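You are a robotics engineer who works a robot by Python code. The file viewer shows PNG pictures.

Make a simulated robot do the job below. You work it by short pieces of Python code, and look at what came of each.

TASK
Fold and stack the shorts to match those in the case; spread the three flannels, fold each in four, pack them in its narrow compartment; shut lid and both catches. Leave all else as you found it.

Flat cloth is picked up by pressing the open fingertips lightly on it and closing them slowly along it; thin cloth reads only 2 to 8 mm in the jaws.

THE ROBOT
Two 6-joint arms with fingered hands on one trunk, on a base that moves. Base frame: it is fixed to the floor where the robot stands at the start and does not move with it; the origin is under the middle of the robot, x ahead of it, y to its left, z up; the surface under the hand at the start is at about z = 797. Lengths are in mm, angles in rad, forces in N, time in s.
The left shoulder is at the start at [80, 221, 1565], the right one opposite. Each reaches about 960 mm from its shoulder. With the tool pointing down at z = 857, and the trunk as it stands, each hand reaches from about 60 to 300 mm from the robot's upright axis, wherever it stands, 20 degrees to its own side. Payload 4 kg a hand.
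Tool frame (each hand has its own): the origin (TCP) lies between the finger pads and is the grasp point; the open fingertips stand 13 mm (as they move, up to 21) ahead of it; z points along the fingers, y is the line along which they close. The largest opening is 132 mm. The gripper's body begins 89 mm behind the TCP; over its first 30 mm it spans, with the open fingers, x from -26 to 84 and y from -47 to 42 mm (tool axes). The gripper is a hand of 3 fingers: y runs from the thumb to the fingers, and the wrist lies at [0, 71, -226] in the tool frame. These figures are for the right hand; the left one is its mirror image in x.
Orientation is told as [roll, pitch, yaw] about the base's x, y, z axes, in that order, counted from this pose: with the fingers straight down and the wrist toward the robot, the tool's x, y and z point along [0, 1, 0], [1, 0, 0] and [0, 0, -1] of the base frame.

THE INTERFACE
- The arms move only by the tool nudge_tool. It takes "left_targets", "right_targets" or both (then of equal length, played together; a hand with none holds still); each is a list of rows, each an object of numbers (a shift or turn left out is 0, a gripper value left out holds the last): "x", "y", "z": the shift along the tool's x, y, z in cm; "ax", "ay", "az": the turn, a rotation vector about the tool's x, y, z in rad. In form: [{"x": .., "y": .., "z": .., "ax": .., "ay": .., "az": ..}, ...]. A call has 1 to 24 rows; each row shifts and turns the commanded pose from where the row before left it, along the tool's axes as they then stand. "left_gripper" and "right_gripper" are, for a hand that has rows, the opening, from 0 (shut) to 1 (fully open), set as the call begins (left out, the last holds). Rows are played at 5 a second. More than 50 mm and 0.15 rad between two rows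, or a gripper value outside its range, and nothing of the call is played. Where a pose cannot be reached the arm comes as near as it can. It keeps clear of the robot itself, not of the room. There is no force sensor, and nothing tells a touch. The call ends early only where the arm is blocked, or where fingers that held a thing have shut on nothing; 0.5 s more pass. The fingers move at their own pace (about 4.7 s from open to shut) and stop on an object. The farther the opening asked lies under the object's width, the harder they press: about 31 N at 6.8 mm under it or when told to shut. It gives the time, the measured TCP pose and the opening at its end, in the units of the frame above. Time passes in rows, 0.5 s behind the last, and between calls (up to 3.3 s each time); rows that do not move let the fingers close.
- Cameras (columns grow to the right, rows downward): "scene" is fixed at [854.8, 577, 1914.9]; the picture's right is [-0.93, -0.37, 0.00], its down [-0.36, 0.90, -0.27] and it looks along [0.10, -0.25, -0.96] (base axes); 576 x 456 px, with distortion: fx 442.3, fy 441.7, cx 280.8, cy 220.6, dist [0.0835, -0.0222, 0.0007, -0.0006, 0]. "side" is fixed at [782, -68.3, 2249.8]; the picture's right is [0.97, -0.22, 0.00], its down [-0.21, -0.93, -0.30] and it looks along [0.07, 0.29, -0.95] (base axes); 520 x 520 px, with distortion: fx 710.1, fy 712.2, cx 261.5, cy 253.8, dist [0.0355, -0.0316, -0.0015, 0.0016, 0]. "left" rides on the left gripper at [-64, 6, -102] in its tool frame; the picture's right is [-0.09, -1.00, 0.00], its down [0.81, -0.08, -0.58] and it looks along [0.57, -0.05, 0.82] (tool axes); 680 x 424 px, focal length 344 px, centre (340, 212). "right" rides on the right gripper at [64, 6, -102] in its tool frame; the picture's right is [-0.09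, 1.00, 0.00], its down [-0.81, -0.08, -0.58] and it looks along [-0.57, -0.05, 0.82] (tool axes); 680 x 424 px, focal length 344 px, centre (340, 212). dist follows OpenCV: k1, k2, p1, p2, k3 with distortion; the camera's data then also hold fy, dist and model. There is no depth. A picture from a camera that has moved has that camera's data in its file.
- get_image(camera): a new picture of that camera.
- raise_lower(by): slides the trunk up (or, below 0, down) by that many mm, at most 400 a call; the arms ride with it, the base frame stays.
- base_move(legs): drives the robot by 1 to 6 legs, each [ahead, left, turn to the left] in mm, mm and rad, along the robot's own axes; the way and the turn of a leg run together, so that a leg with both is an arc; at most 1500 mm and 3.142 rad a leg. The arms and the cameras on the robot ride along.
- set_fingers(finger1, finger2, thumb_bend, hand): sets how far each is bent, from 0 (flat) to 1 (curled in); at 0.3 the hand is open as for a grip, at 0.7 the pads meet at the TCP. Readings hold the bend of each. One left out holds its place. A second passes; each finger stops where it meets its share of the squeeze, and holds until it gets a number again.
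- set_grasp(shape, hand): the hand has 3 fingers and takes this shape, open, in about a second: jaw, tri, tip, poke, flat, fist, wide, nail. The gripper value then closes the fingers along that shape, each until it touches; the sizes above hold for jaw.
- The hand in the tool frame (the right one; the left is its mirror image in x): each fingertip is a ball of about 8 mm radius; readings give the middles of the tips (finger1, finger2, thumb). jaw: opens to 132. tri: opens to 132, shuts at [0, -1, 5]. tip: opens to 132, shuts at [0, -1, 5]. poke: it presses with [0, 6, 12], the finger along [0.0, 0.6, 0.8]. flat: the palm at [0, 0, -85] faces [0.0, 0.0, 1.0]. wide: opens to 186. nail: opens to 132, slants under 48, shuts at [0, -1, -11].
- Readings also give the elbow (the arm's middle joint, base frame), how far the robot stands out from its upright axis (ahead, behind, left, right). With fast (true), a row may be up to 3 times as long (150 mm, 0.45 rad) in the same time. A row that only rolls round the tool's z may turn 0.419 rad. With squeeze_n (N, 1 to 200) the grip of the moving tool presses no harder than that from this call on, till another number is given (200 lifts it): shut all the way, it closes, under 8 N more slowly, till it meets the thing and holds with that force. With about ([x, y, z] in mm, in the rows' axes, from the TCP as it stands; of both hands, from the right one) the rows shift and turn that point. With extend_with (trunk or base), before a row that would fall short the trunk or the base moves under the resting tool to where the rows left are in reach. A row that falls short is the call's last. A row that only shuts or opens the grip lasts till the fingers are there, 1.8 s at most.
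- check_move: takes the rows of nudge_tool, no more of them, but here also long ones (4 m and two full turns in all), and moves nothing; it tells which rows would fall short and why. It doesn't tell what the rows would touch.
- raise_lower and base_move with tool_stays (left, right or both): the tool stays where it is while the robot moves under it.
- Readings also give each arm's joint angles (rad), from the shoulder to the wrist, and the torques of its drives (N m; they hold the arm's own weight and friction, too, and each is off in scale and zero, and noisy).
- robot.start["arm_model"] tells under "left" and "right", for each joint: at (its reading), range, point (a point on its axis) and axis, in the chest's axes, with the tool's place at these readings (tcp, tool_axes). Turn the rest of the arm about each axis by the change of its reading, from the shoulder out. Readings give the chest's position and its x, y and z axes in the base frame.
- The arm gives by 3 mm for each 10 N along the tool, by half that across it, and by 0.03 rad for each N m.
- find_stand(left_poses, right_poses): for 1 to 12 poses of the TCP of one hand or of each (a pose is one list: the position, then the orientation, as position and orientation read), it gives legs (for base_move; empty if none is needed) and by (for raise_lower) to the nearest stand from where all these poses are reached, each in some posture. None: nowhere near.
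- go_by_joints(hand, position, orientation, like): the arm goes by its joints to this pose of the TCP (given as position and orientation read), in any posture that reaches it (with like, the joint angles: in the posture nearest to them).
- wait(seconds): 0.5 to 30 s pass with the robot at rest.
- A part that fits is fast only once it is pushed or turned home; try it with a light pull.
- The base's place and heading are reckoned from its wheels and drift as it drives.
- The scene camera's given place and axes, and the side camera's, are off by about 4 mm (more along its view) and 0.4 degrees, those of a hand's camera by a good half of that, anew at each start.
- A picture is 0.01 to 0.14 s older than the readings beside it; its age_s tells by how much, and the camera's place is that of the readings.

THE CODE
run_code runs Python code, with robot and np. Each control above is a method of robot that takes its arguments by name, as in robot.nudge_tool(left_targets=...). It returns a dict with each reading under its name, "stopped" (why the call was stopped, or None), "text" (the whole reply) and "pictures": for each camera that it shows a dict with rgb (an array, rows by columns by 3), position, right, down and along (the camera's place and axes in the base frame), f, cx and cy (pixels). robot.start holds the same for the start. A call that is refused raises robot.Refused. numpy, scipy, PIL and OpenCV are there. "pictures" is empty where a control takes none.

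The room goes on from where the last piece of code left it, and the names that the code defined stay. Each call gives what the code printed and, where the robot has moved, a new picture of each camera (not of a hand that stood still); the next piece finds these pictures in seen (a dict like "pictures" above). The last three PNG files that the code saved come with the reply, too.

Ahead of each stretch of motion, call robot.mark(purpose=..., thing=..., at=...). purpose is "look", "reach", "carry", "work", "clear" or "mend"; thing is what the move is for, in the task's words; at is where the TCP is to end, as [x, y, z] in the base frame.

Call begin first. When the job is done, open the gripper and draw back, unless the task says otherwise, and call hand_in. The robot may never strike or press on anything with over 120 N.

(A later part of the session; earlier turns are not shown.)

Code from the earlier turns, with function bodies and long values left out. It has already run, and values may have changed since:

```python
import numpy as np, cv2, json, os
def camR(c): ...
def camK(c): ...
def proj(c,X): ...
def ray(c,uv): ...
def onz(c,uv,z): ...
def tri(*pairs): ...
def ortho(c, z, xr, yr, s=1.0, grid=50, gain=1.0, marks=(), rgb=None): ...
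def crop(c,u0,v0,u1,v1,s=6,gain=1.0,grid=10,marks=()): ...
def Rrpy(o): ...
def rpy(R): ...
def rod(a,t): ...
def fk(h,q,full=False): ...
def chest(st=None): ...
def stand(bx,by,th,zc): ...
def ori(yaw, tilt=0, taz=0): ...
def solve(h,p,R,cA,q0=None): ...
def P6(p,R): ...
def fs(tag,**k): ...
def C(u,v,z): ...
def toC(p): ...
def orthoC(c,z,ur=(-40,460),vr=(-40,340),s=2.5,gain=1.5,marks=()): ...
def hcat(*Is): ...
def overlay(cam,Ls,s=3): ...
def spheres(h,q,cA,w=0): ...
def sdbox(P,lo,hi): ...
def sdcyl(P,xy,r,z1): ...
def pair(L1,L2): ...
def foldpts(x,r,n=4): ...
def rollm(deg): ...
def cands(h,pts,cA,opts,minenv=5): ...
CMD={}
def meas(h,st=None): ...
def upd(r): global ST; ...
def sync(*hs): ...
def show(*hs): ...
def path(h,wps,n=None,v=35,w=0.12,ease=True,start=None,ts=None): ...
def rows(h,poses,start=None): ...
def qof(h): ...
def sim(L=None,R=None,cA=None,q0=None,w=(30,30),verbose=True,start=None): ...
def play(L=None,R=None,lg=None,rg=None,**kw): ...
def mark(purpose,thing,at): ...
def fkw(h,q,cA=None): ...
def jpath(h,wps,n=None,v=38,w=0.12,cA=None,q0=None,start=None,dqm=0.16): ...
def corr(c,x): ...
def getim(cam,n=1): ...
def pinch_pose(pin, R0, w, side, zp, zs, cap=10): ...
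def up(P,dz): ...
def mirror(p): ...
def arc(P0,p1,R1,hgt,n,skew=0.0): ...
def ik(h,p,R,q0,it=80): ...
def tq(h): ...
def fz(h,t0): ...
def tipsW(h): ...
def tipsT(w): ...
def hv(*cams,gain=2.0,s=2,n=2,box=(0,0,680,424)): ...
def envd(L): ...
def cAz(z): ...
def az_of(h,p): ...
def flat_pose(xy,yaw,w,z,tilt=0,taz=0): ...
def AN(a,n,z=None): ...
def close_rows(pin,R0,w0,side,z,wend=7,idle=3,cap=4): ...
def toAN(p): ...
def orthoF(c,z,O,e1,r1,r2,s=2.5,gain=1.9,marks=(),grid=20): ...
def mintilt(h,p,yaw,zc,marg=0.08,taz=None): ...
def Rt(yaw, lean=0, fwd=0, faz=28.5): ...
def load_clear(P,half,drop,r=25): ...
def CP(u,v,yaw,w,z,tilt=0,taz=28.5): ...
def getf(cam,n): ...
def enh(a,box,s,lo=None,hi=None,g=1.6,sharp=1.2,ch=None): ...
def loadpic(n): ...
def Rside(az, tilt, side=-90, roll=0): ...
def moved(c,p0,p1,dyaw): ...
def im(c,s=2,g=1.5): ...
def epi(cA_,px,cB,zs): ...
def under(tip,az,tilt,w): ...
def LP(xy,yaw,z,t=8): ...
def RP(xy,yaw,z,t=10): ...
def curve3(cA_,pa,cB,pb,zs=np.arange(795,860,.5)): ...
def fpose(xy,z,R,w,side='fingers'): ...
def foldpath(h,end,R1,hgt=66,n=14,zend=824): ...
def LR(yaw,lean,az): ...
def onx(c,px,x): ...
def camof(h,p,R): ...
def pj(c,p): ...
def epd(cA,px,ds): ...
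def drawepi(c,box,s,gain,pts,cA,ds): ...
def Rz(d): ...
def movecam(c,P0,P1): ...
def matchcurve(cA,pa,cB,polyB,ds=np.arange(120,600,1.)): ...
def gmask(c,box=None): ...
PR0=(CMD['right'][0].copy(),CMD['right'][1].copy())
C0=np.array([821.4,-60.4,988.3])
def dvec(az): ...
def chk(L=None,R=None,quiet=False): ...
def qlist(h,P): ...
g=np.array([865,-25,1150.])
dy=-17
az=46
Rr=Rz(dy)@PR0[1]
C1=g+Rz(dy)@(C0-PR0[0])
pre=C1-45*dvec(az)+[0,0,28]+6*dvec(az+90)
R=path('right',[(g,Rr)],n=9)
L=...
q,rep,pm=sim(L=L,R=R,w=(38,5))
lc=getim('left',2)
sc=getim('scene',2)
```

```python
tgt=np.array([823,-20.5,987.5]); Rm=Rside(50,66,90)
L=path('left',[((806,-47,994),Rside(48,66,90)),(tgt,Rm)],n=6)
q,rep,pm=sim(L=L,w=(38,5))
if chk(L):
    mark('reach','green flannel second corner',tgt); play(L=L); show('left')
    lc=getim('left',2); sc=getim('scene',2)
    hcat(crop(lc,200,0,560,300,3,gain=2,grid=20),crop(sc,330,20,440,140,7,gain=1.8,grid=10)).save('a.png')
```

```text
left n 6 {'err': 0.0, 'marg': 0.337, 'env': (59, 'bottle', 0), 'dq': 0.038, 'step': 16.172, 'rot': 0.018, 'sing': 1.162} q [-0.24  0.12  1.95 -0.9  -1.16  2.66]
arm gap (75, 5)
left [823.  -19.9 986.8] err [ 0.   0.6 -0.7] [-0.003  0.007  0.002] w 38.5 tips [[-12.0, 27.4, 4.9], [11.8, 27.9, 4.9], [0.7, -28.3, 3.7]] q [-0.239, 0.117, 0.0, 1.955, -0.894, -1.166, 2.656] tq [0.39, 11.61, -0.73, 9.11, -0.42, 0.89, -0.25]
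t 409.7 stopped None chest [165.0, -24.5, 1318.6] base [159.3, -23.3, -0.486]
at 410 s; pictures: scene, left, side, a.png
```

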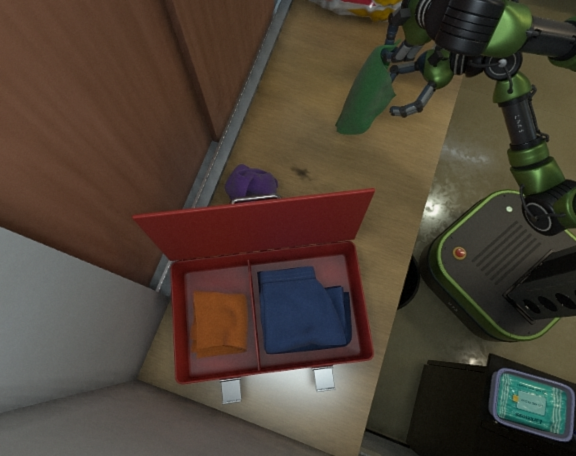

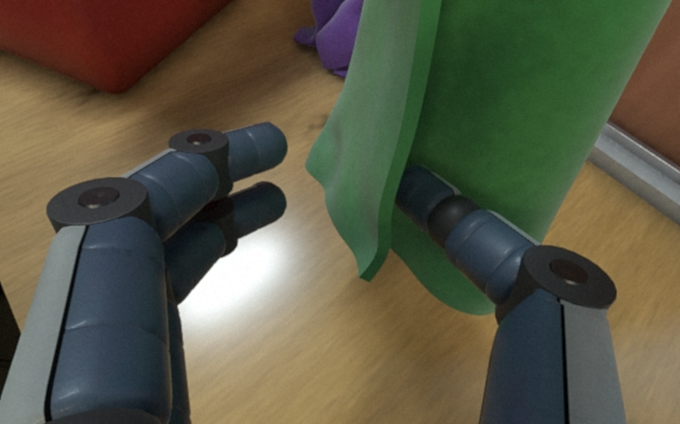

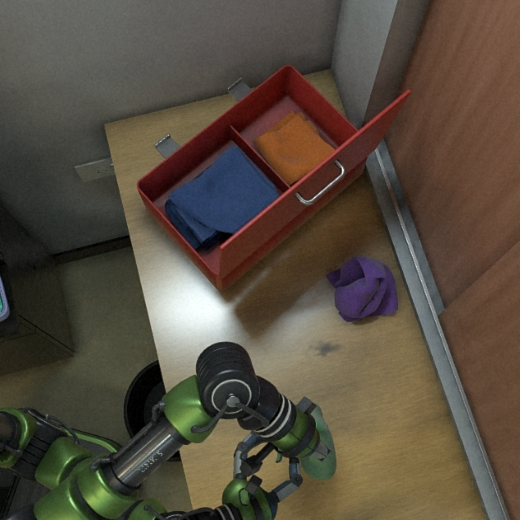

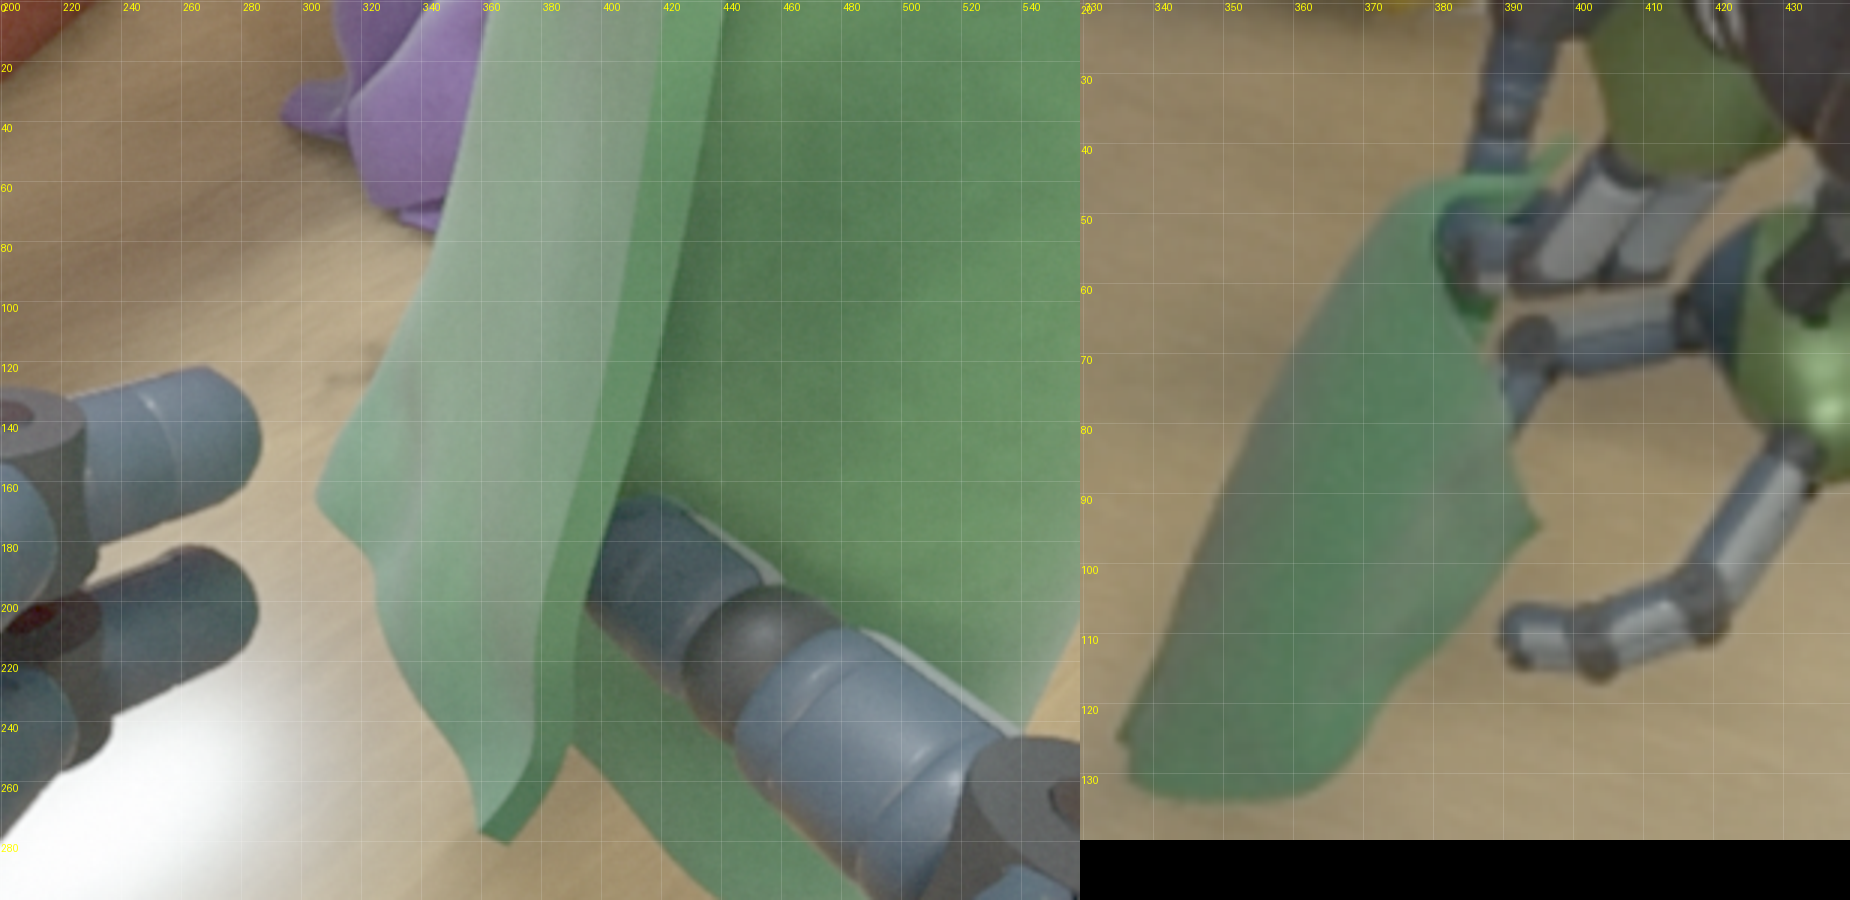

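```python
p,Rm=CMD['left']; p2=p-Rm[:,1]*4+Rm[:,2]*1.5
mark('work','green flannel second corner',p2)
play(L=path('left',[(p2,Rm)],n=3)+[(p2,Rm)]*3,lg=0); show('left')
lc=getim('left',2); sc=getim('scene',2)
hcat(crop(lc,200,0,560,300,3,gain=2,grid=20),crop(sc,330,20,440,140,7,gain=1.8,grid=10)).save('a.png')
```

```text
left [826.9 -21.1 986.8] err [-0.   0.9 -0.1] [-0.004  0.006 -0.   ] w 2.9 tips [[-11.7, 8.2, 5.6], [11.1, 10.6, 5.1], [-0.4, -8.8, 4.2]] q [-0.236, 0.126, 0.0, 1.944, -0.892, -1.161, 2.656] tq [-0.18, 11.59, -0.8, 8.72, -0.5, 0.77, -0.2]
t 411.5 stopped None chest [165.0, -24.5, 1318.6] base [159.4, -23.3, -0.486]
at 412 s; pictures: scene, left, side, a.png
```

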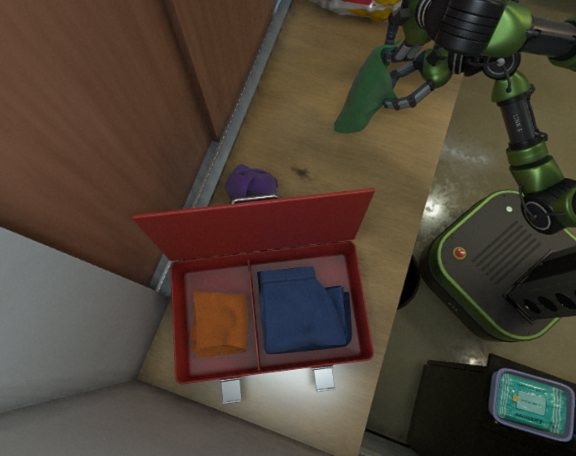

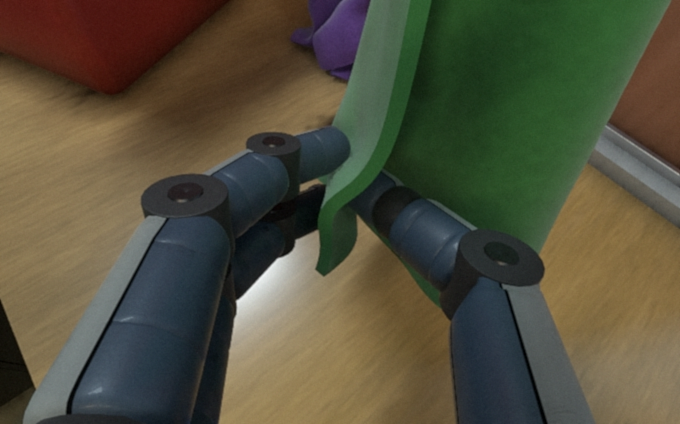

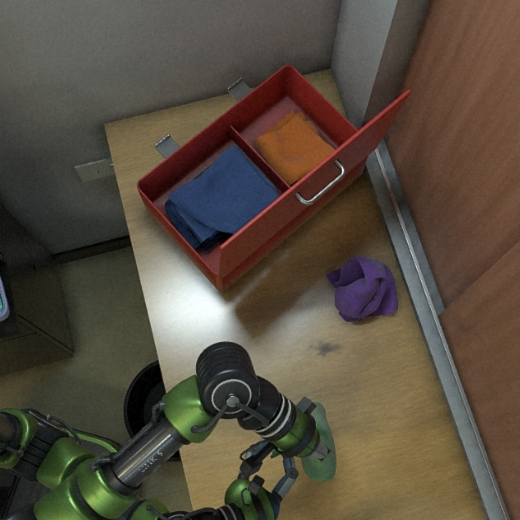

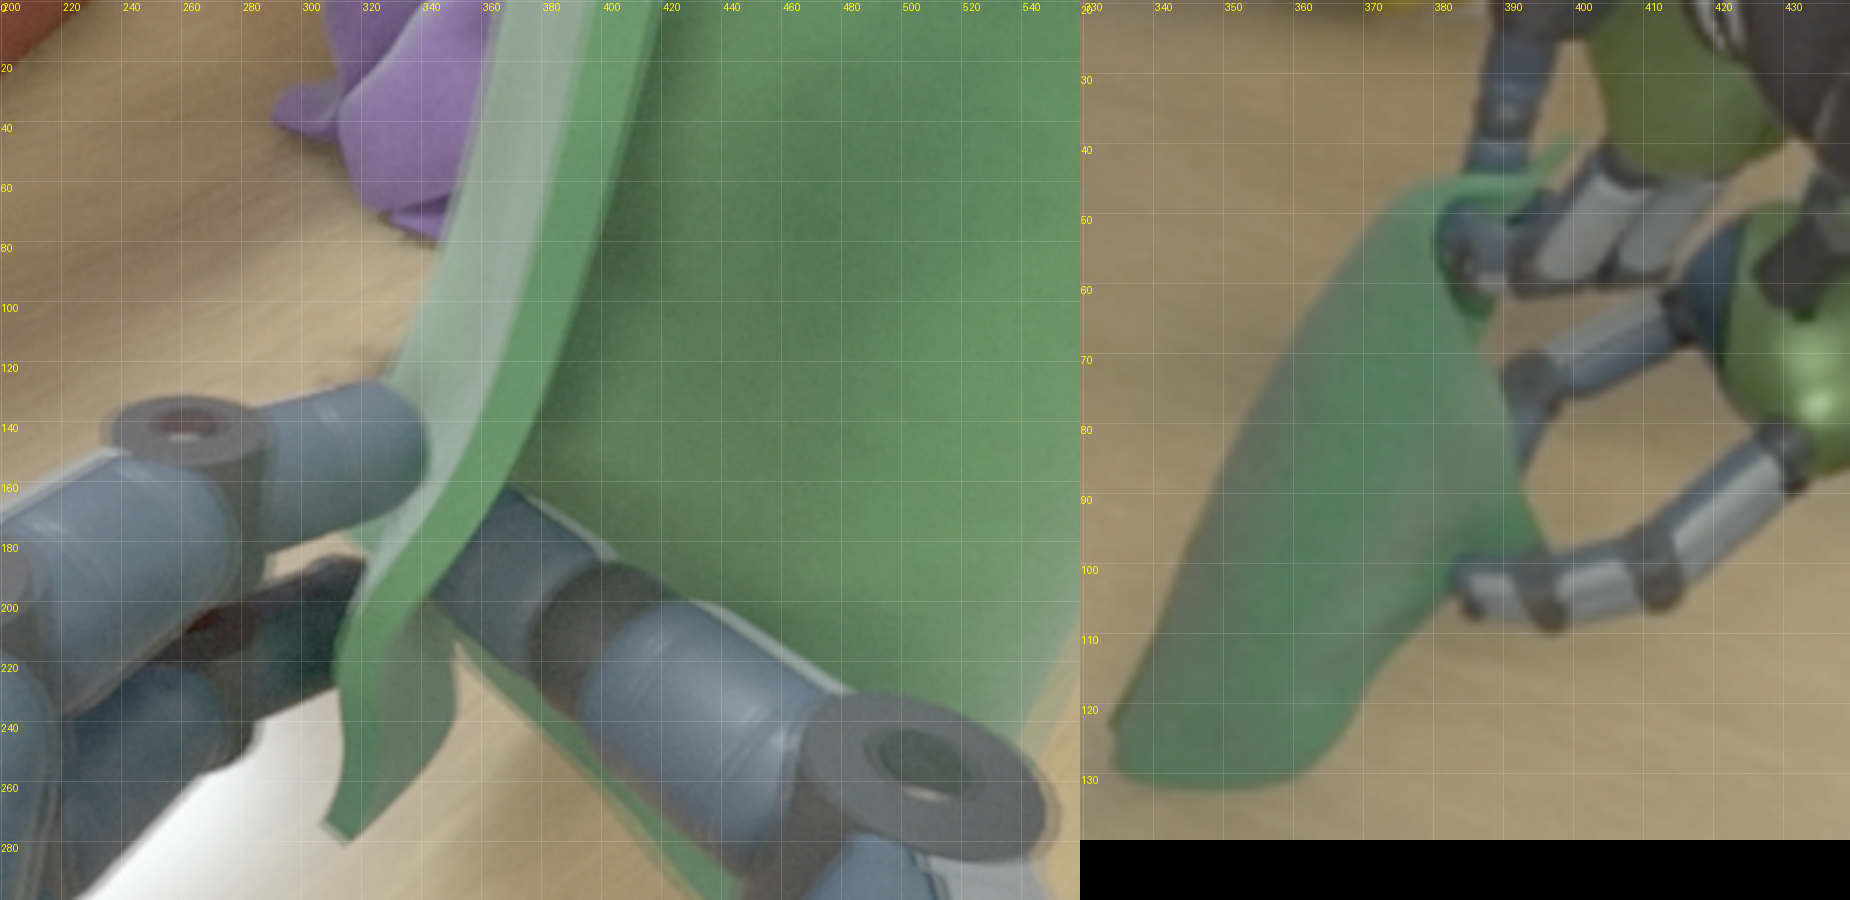

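```python
FA=-12; fv=dvec(FA); lv=dvec(FA+90); CEN=np.array([825,20,0.])
def G(a,b,z): return CEN+fv*a+lv*b+[0,0,z]
Rr_=LR(168,40,FA); Rl_=LR(FA,76,FA)
R=path('right',[((880,-70,1135),LR(150,26,-25)),(G(100,-99,1065),Rr_)],n=18)
L=path('left',[((850,30,1000),ori(105,64,28)),((895,85,1030),ori(50,70,2)),(G(100,99,1065),Rl_)],n=18)
q,rep,pm=sim(L=L,R=R,w=(5,5)); print(chk(L,R))
print([round(np.linalg.norm(a[0]-b[0])) for a,b in zip(L,R)])
print(qlist('left',L).round(2)[::2])
```

```text
left n 18 {'err': 0.0, 'marg': 0.251, 'env': (95, 'lid', 17), 'dq': 0.239, 'step': 15.886, 'rot': 0.14, 'sing': 1.069} q [ 0.5   0.29  2.08  0.13 -1.76 -0.16]
right n 18 {'err': 0.0, 'marg': 0.465, 'env': (127, 'bottle', 17), 'dq': 0.074, 'step': 13.431, 'rot': 0.053, 'sing': 0.828} q [-0.82  0.77  1.26 -0.77 -0.83 -2.46]
arm gap (41, 4)
True
[166, 165, 164, 165, 167, 171, 175, 180, 185, 188, 189, 190, 190, 191, 192, 195, 197, 198]
[[-0.21  0.1   1.98 -0.83 -1.13  2.58]
 [-0.07  0.02  2.12 -0.46 -1.07  2.18]
 [ 0.11 -0.01  2.21 -0.05 -1.14  1.71]
 [ 0.27  0.    2.24  0.22 -1.26  1.29]
 [ 0.41  0.06  2.22  0.4  -1.45  0.94]
 [ 0.48  0.14  2.18  0.44 -1.62  0.66]
 [ 0.49  0.19  2.15  0.35 -1.7   0.39]
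 [ 0.5   0.24  2.12  0.25 -1.74  0.12]
 [ 0.5   0.28  2.09  0.15 -1.76 -0.11]]
at 415 s; pictures: scene, side
```

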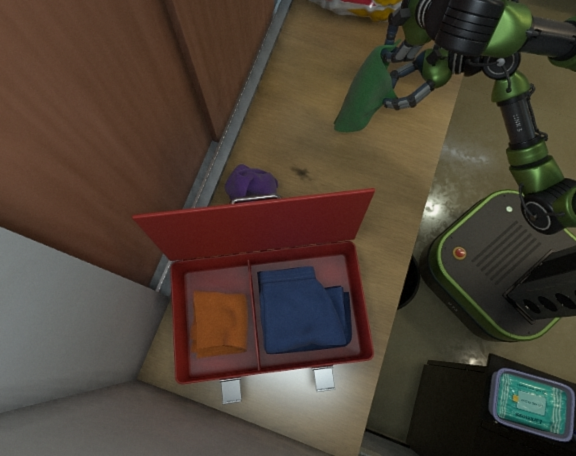

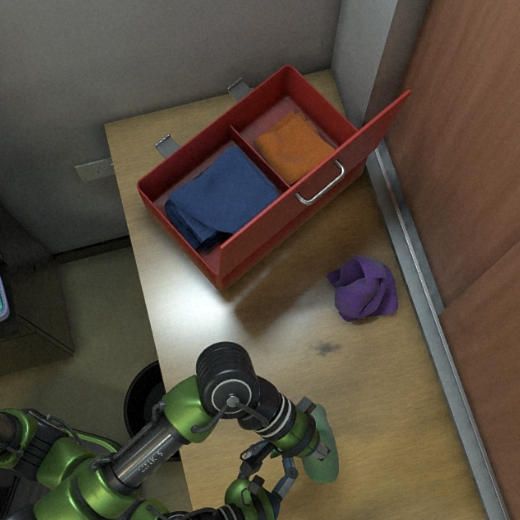

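```python
R=path('right',[((878,-62,1130),LR(150,26,-25)),(G(100,-93,1068),Rr_)],n=18)
L=path('left',[((848,22,1002),ori(105,64,28)),((892,72,1035),ori(50,70,2)),(G(100,93,1068),Rl_)],n=18)
q,rep,pm=sim(L=L,R=R,w=(5,5)); print([round(np.linalg.norm(a[0]-b[0])) for a,b in zip(L,R)])
if chk(L,R) and pm[0]>25 and rep['left']['rot']<.15:
    mark('work','spread green flannel',L[-1][0]); play(L=L,R=R); show()
```

```text
left n 18 {'err': 0.0, 'marg': 0.242, 'env': (95, 'bottle', 0), 'dq': 0.232, 'step': 14.004, 'rot': 0.14, 'sing': 1.077} q [ 0.48  0.29  2.09  0.12 -1.76 -0.15]
right n 18 {'err': 0.0, 'marg': 0.464, 'env': (133, 'bottle', 17), 'dq': 0.072, 'step': 12.16, 'rot': 0.053, 'sing': 0.832} q [-0.83  0.78  1.25 -0.77 -0.83 -2.45]
arm gap (30, 7)
[166, 163, 161, 159, 158, 157, 158, 160, 162, 165, 167, 168, 171, 174, 177, 181, 184, 186]
left [ 942.4   91.5 1066.8] err [ 0.2  1.3 -1.2] [-0.003  0.     0.004] w 0.0 tips [[-12.6, 3.2, 5.7], [12.3, 4.6, 5.1], [0.1, -4.1, 3.6]] q [0.485, 0.29, 0.0, 2.094, 0.124, -1.761, -0.141] tq [-0.12, 14.44, -0.8, 7.83, 0.29, 1.06, -0.13]
right [ 902.8  -92.1 1067.7] err [-0.7 -0.3 -0.3] [-0.006 -0.001 -0.003] w 0.0 tips [[11.9, 6.4, 4.9], [-12.1, 6.0, 5.6], [-0.3, -3.3, 3.8]] q [-0.833, 0.775, 0.0, 1.262, -0.782, -0.834, -2.452] tq [0.26, 21.35, 0.18, 3.32, -0.7, 1.12, 0.05]
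t 418.9 stopped None chest [165.3, -24.2, 1318.6] base [159.4, -23.3, -0.486]
at 419 s; pictures: scene, right, left, side
```

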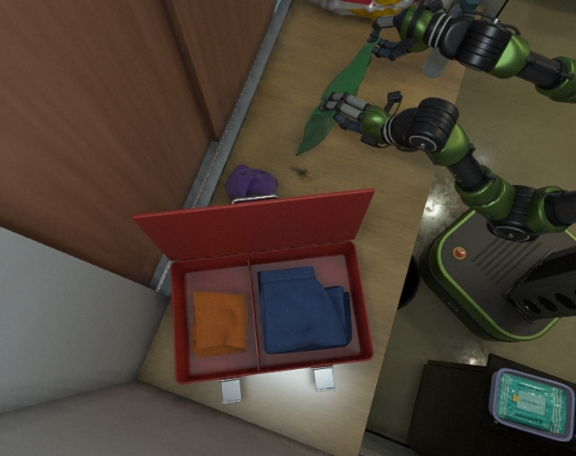

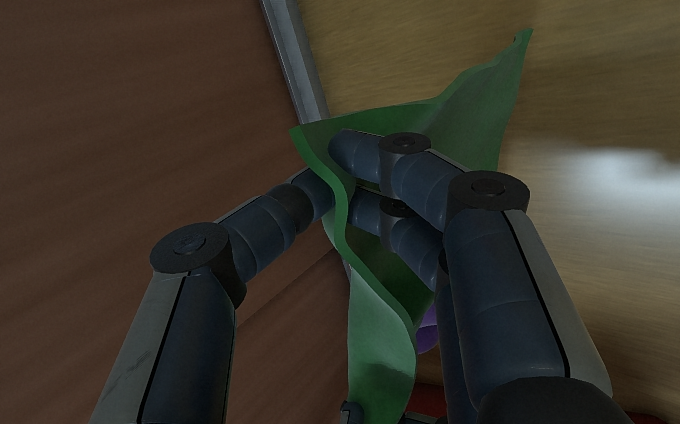

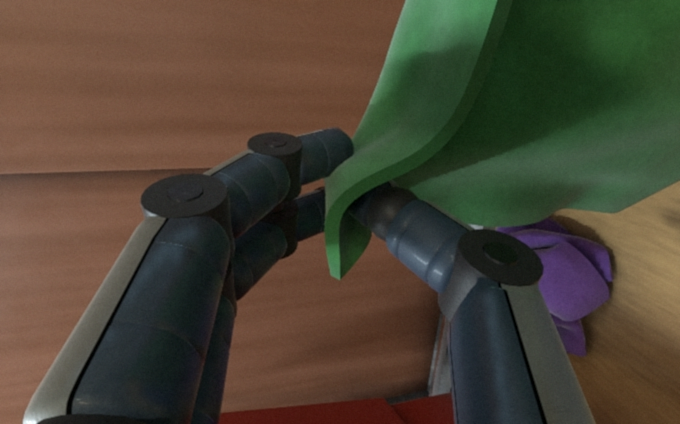

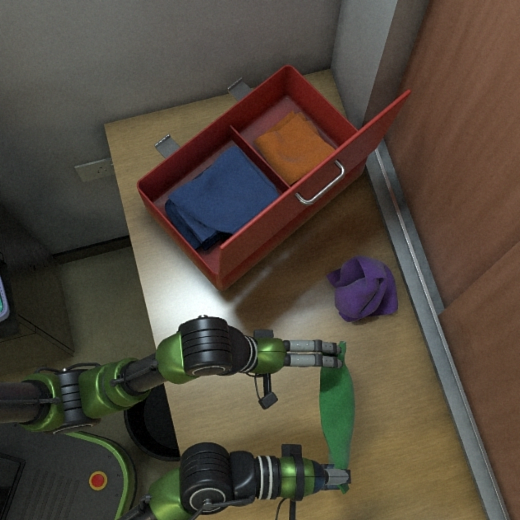

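```python
lc=getim('left',2); sc=getim('scene',3); sd=getim('side',3); rc=getim('right',2)
hcat(crop(sc,280,20,410,170,6,gain=1.8,grid=10),crop(sd,290,330,380,505,5,gain=1.6,grid=10)).save('a.png')
crop(rc,260,0,600,424,2,gain=2.2,grid=20).save('b.png')
```

```text
at 420 s; pictures: a.png, b.png
```

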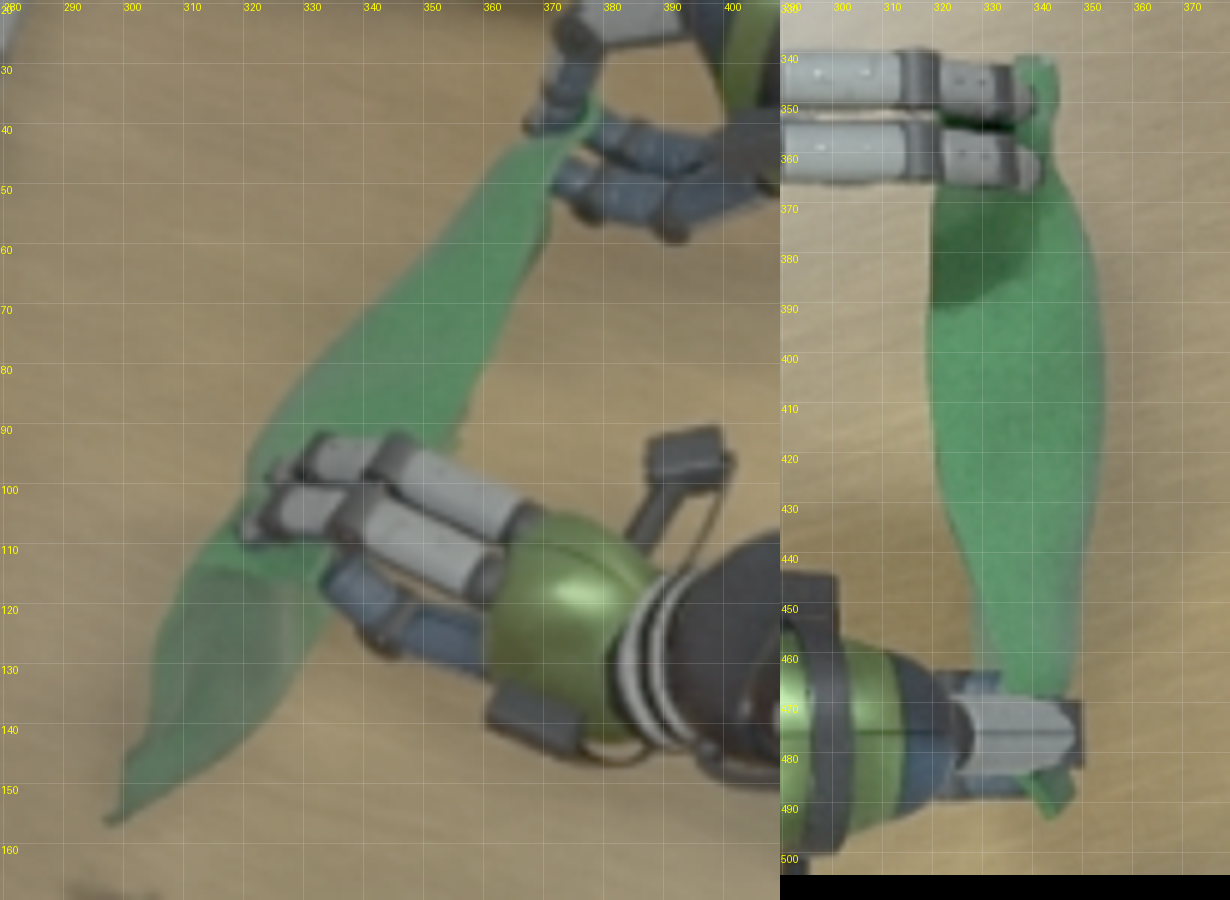

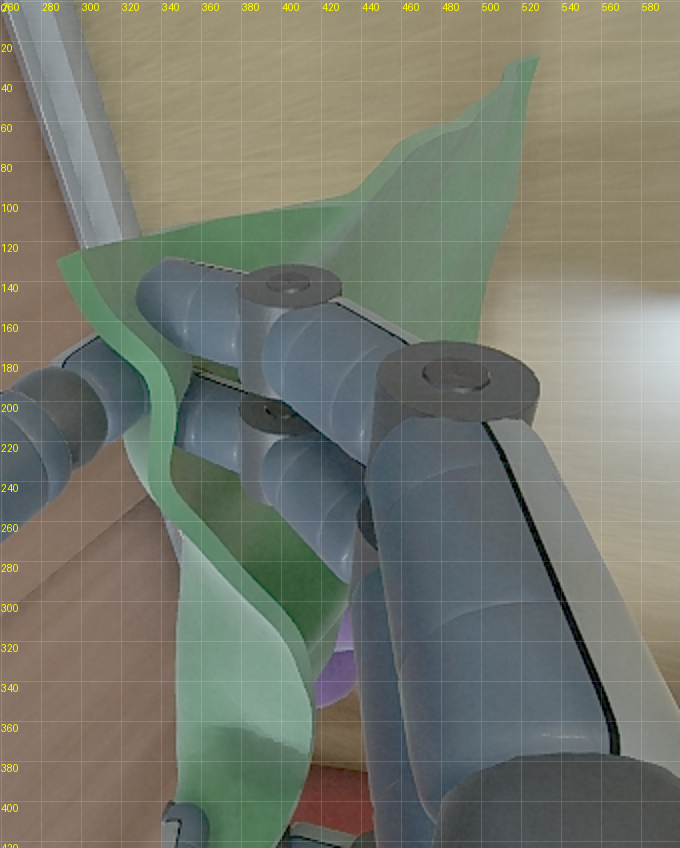

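```python
def toG(p): d=np.array(p,float)-CEN; return np.array([d@fv,d@lv,p[2]]).round(1)
A_=tri((rc,(527,28)),(sc,(357.5,89))); print(A_,toG(A_[0]))
for z in (820,830,840): print(z,toG(onz(sc,(297,156.5),z)), proj(sd,onz(sc,(297,156.5),z)))
def laypaths(a0=100,aend=-112,half=100,n=17):
    wl=[];wr=[]
    for a,z,hf,tl,tr in [(a0,1030,97,76,40),(a0-28,998,half,75,40),(a0-85,945,half,72,42),(a0-150,878,half,66,45),(aend+22,838,half,60,48),(aend,826,half,56,48)]:
        wl.append((G(a,hf,z),LR(FA,tl,FA))); wr.append((G(a,-hf,z),LR(168,tr,FA)))
    return path('left',wl,n=n),path('right',wr,n=n)
L,R=laypaths()
q,rep,pm=sim(L=L,R=R,w=(5,5)); print(chk(L,R)); print(qlist('left',L).round(2)[::3])
for h,P in (('left',L),('right',R)):
    S=spheres(h,q[h],chest(),5); k=np.argsort(S[:,2]-S[:,3])[:4]; print(h,(S[k,:3]).round().tolist(),(S[k,2]-S[k,3]).round())
```

```text
(array([ 909. , -112.3,  843.6]), [0.8, 0.8]) [ 109.7 -111.9  843.6]
820 [144.9 133.8 820. ] [341.94494076 357.33789902]
830 [142.7 137.6 830. ] [341.2970175  354.62896331]
840 [140.5 141.4 840. ] [340.6415487 351.8880841]
left n 17 {'err': 0.0, 'marg': 0.269, 'env': (54, 'table', 16), 'dq': 0.056, 'step': 23.23, 'rot': 0.043, 'sing': 1.524} q [ 0.64 -0.32  2.18  0.1  -1.6  -0.34]
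right n 17 {'err': 0.0, 'marg': 0.567, 'env': (68, 'table', 16), 'dq': 0.095, 'step': 23.227, 'rot': 0.02, 'sing': 0.757} q [-1.1   0.14  1.47 -1.49 -0.82 -1.65]
arm gap (63, 14)
True
[[ 0.49  0.28  2.08  0.12 -1.74 -0.15]
 [ 0.51  0.16  2.07  0.13 -1.63 -0.18]
 [ 0.54  0.01  2.13  0.14 -1.58 -0.22]
 [ 0.57 -0.12  2.16  0.14 -1.55 -0.26]
 [ 0.6  -0.24  2.17  0.13 -1.53 -0.31]
 [ 0.63 -0.31  2.17  0.1  -1.58 -0.34]]
left [[734.0, 142.0, 814.0], [720.0, 145.0, 815.0], [678.0, 153.0, 819.0], [706.0, 147.0, 816.0]] [805. 806. 807. 807.]
right [[694.0, -42.0, 815.0], [689.0, -66.0, 815.0], [680.0, -39.0, 818.0], [675.0, -63.0, 818.0]] [806. 806. 809. 809.]
at 420 s; pictures: scene, side
```

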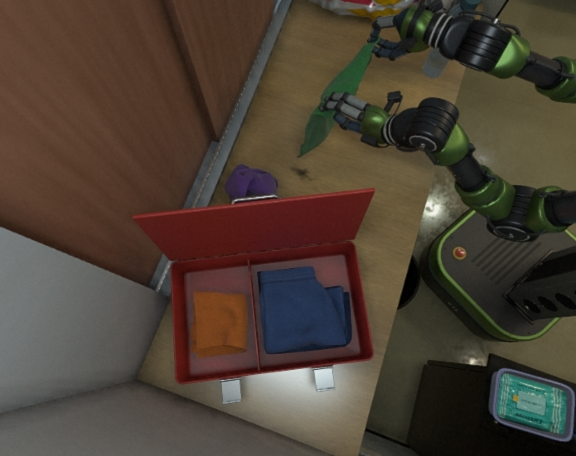

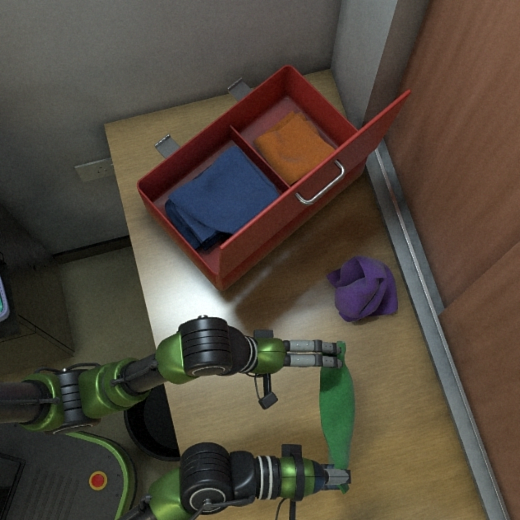

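```python
wl=[];wr=[]
for a,z,hf,tl,tr,ex in [(104,1028,97,76,40,10),(78,996,100,75,40,9),(20,945,100,72,42,6),(-48,878,100,66,45,3),(-92,837,100,60,48,0),(-114,823,100,57,49,0)]:
    wl.append((G(a,hf+5,z),LR(FA,tl,FA))); wr.append((G(a+ex,-hf+5,z),LR(168,tr,FA)))
L,R=path('left',wl,n=17),path('right',wr,n=17)
q,rep,pm=sim(L=L,R=R,w=(5,5))
if chk(L,R):
    mark('work','spread green flannel',L[-1][0]); play(L=L,R=R); show()
    sc=getim('scene',3); sd=getim('side',3)
    hcat(ortho(sc,801,(620,1040),(-200,240),2,50,1.5),ortho(sd,801,(620,1040),(-200,240),2,50,1.5)).save('a.png')
```

```text
left n 17 {'err': 0.0, 'marg': 0.272, 'env': (49, 'table', 16), 'dq': 0.054, 'step': 23.411, 'rot': 0.04, 'sing': 1.525} q [ 0.66 -0.33  2.17  0.11 -1.57 -0.37]
right n 17 {'err': 0.0, 'marg': 0.581, 'env': (63, 'table', 16), 'dq': 0.087, 'step': 24.192, 'rot': 0.019, 'sing': 0.734} q [-1.11  0.14  1.44 -1.53 -0.83 -1.6 ]
arm gap (63, 14)
left [734.8 146.2 822.4] err [-0.5 -0.2 -0.6] [-0.    -0.     0.007] w 0.0 tips [[-12.6, 3.2, 5.7], [11.8, 3.7, 4.7], [0.1, -4.1, 3.6]] q [0.658, -0.33, 0.0, 2.168, 0.106, -1.56, -0.36] tq [0.1, 4.39, -0.87, 8.86, 0.38, 0.54, -0.05]
right [694.8 -50.5 822.4] err [ 1.1 -1.3 -0.6] [-0.004  0.004 -0.003] w 0.0 tips [[11.9, 6.4, 4.9], [-12.1, 6.0, 5.6], [-0.3, -3.3, 3.8]] q [-1.107, 0.147, 0.0, 1.433, -1.538, -0.833, -1.604] tq [0.37, 12.77, 0.1, 4.04, -1.23, -0.06, 0.13]
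t 425.0 stopped None chest [162.8, -24.2, 1318.6] base [159.3, -23.3, -0.486]
at 425 s; pictures: scene, right, left, side, a.png
```

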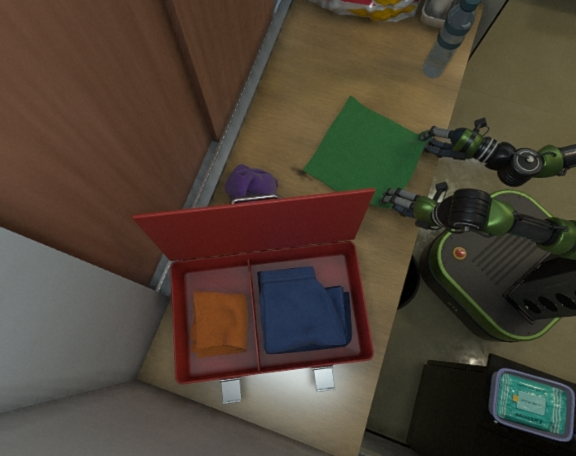

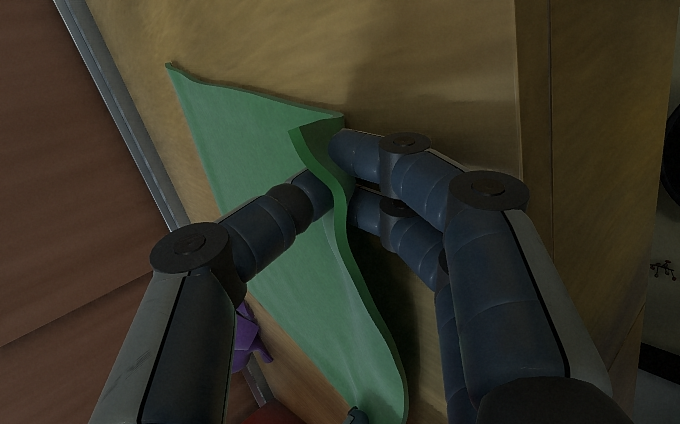

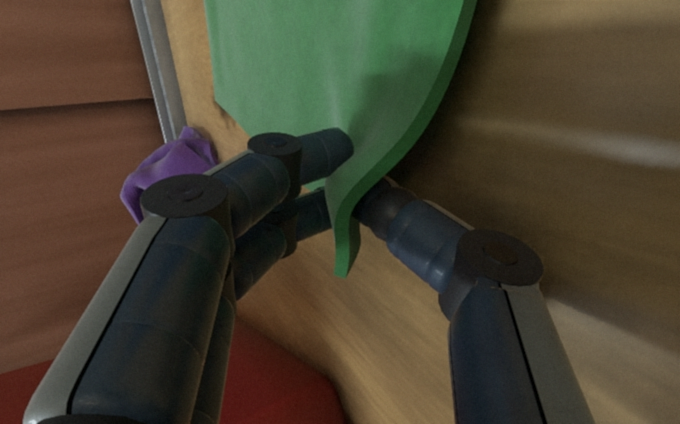

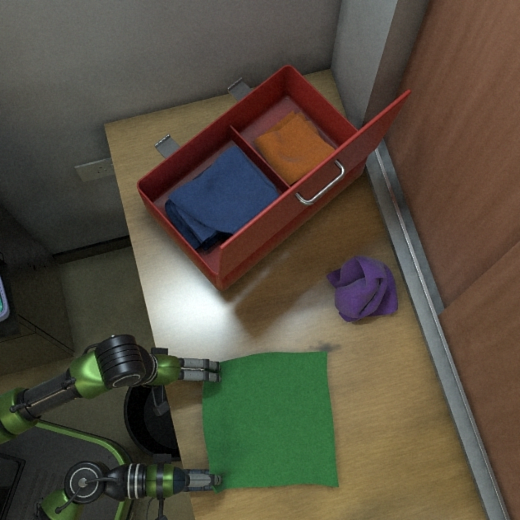

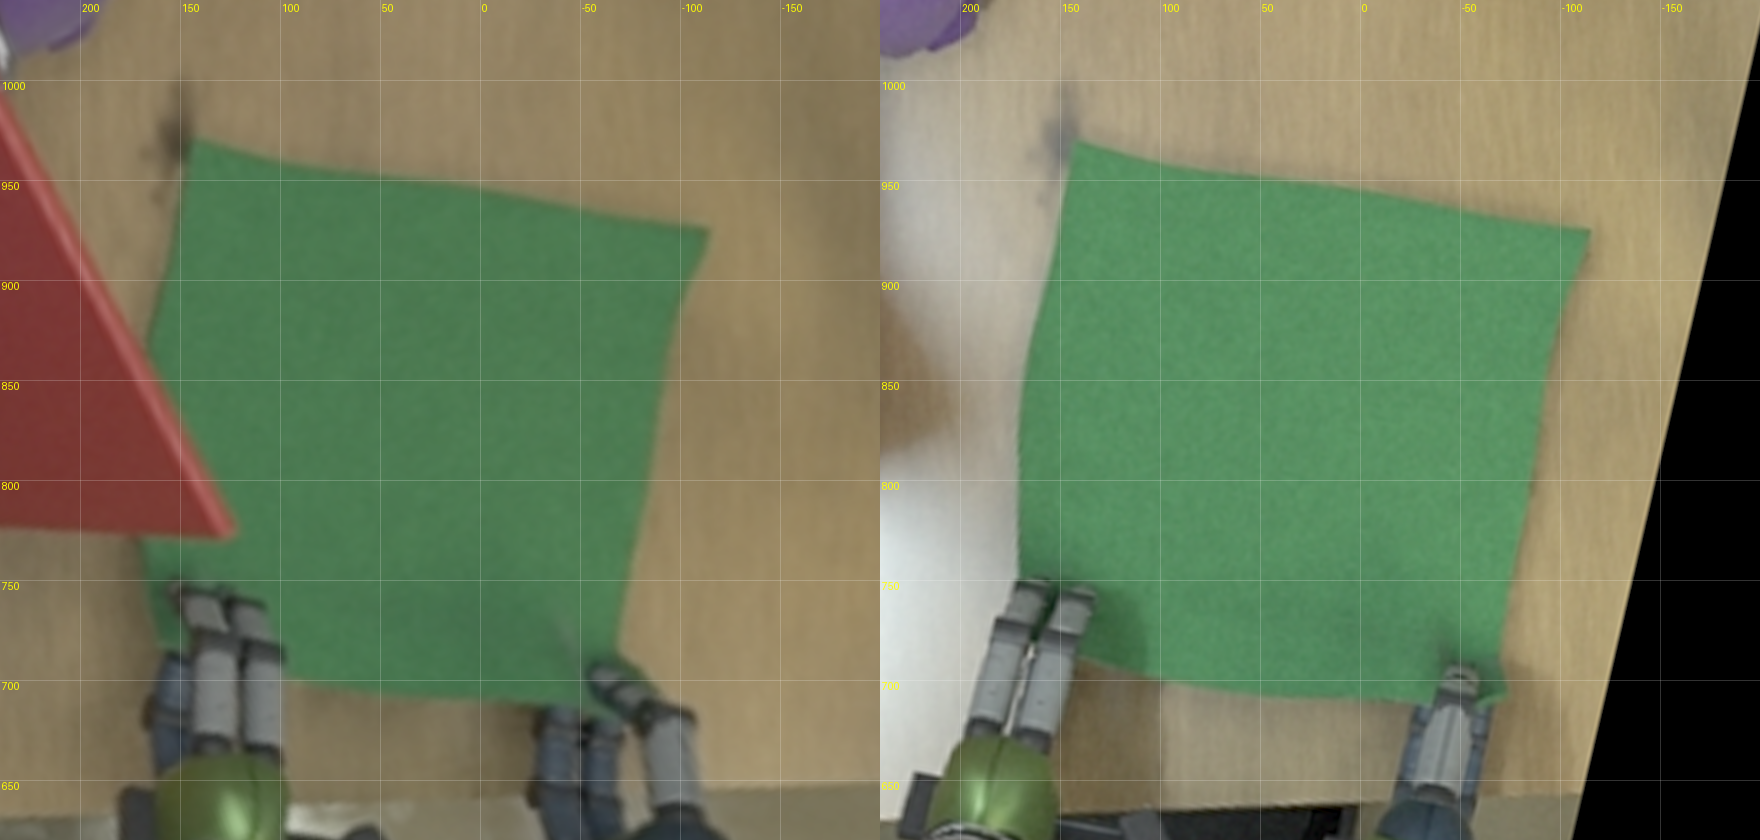

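```python
FL=np.array([970,143.]); FR=np.array([925,-115.]); fm=(FL+FR)/2; l2=np.r_[(FL-FR)/np.linalg.norm(FL-FR),0]; f2=np.array([l2[1],-l2[0],0]); FA2=np.degrees(np.arctan2(f2[1],f2[0]))
def G2(a,b,z): return np.r_[fm,z]+f2*a+l2*b
for h in ('left','right'): d=CMD[h][0]-np.r_[fm,0]; print(h,d@f2,d@l2)
wl=[];wr=[]
for a,z,bl,br,tl,tr in [(-224,852,98,-106,58,42),(-185,880,101,-106,58,32),(-128,888,104,-105,56,26),(-78,866,106,-105,50,26),(-50,841,106,-105,45,27),(-41,827,106,-105,42,28)]:
    wl.append((G2(a,bl,z),LR(FA2,tl,FA2))); wr.append((G2(a,br,z),LR(170,tr,FA2)))
L,R=path('left',wl,n=15),path('right',wr,n=15)
q,rep,pm=sim(L=L,R=R,w=(5,5)); print([round(np.linalg.norm(a[0]-b[0])) for a,b in zip(L,R)]); print(chk(L,R))
```

```text
left -231.7733440673493 93.9807979962379
right -239.123292381188 -105.88410202321
left n 15 {'err': 0.0, 'marg': 0.161, 'env': (57, 'table', 0), 'dq': 0.094, 'step': 19.69, 'rot': 0.043, 'sing': 1.586} q [ 0.51  0.32  1.55  0.01 -1.85 -0.19]
right n 15 {'err': 0.0, 'marg': 0.561, 'env': (72, 'table', 0), 'dq': 0.166, 'step': 19.897, 'rot': 0.066, 'sing': 0.531} q [-0.82  0.81  0.6  -1.08 -0.53 -1.92]
arm gap (64, 0)
[201, 203, 205, 206, 207, 208, 209, 209, 210, 210, 211, 211, 211, 211, 211]
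True
at 425 s; pictures: scene, side
```

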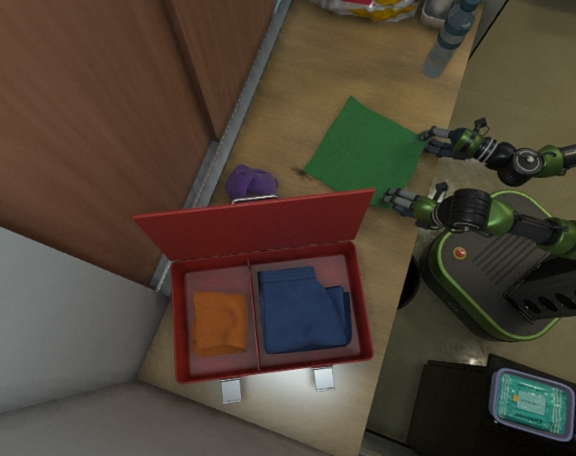

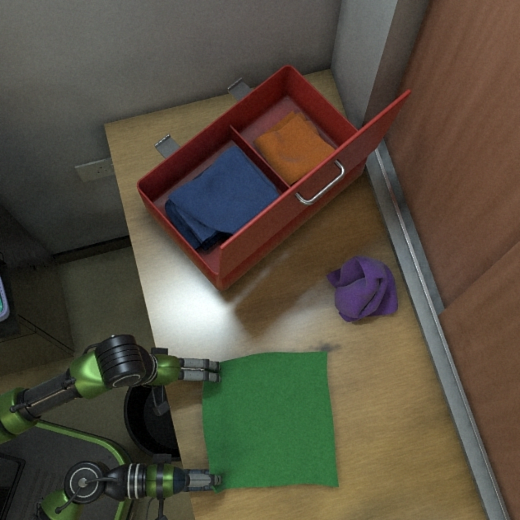

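```python
t0={h:tq(h) for h in ('left','right')}
mark('work','fold green flannel in half',L[-1][0]); play(L=L,R=R); show()
sc=getim('scene',3); sd=getim('side',3)
hcat(ortho(sc,805,(740,1020),(-180,220),2,50,1.5),ortho(sd,805,(740,1020),(-180,220),2,50,1.5)).save('a.png')
hv('left','right',s=1,gain=1.8).save('b.png')
```

```text
left [925.4 125.1 827.3] err [ 0.1 -0.4  0.3] [-0.001  0.003 -0.002] w 0.0 tips [[-12.6, 3.2, 5.7], [11.8, 3.7, 4.7], [0.1, -4.1, 3.6]] q [0.504, 0.319, 0.0, 1.567, 0.007, -1.852, -0.19] tq [1.96, 16.11, -0.64, 8.4, -0.72, 0.37, 0.36]
right [891.7 -82.7 827.1] err [ 2.6 -0.3  0.1] [-0.003 -0.003 -0.003] w 0.0 tips [[12.1, 5.3, 5.4], [-12.1, 6.0, 5.6], [-0.3, -3.3, 3.8]] q [-0.819, 0.803, 0.0, 0.611, -1.087, -0.538, -1.916] tq [1.86, 21.16, 0.24, 2.91, -1.18, -0.93, -0.2]
t 428.4 stopped None chest [165.3, -24.2, 1318.6] base [159.3, -23.3, -0.486]
at 428 s; pictures: scene, right, left, side, a.png, b.png
```

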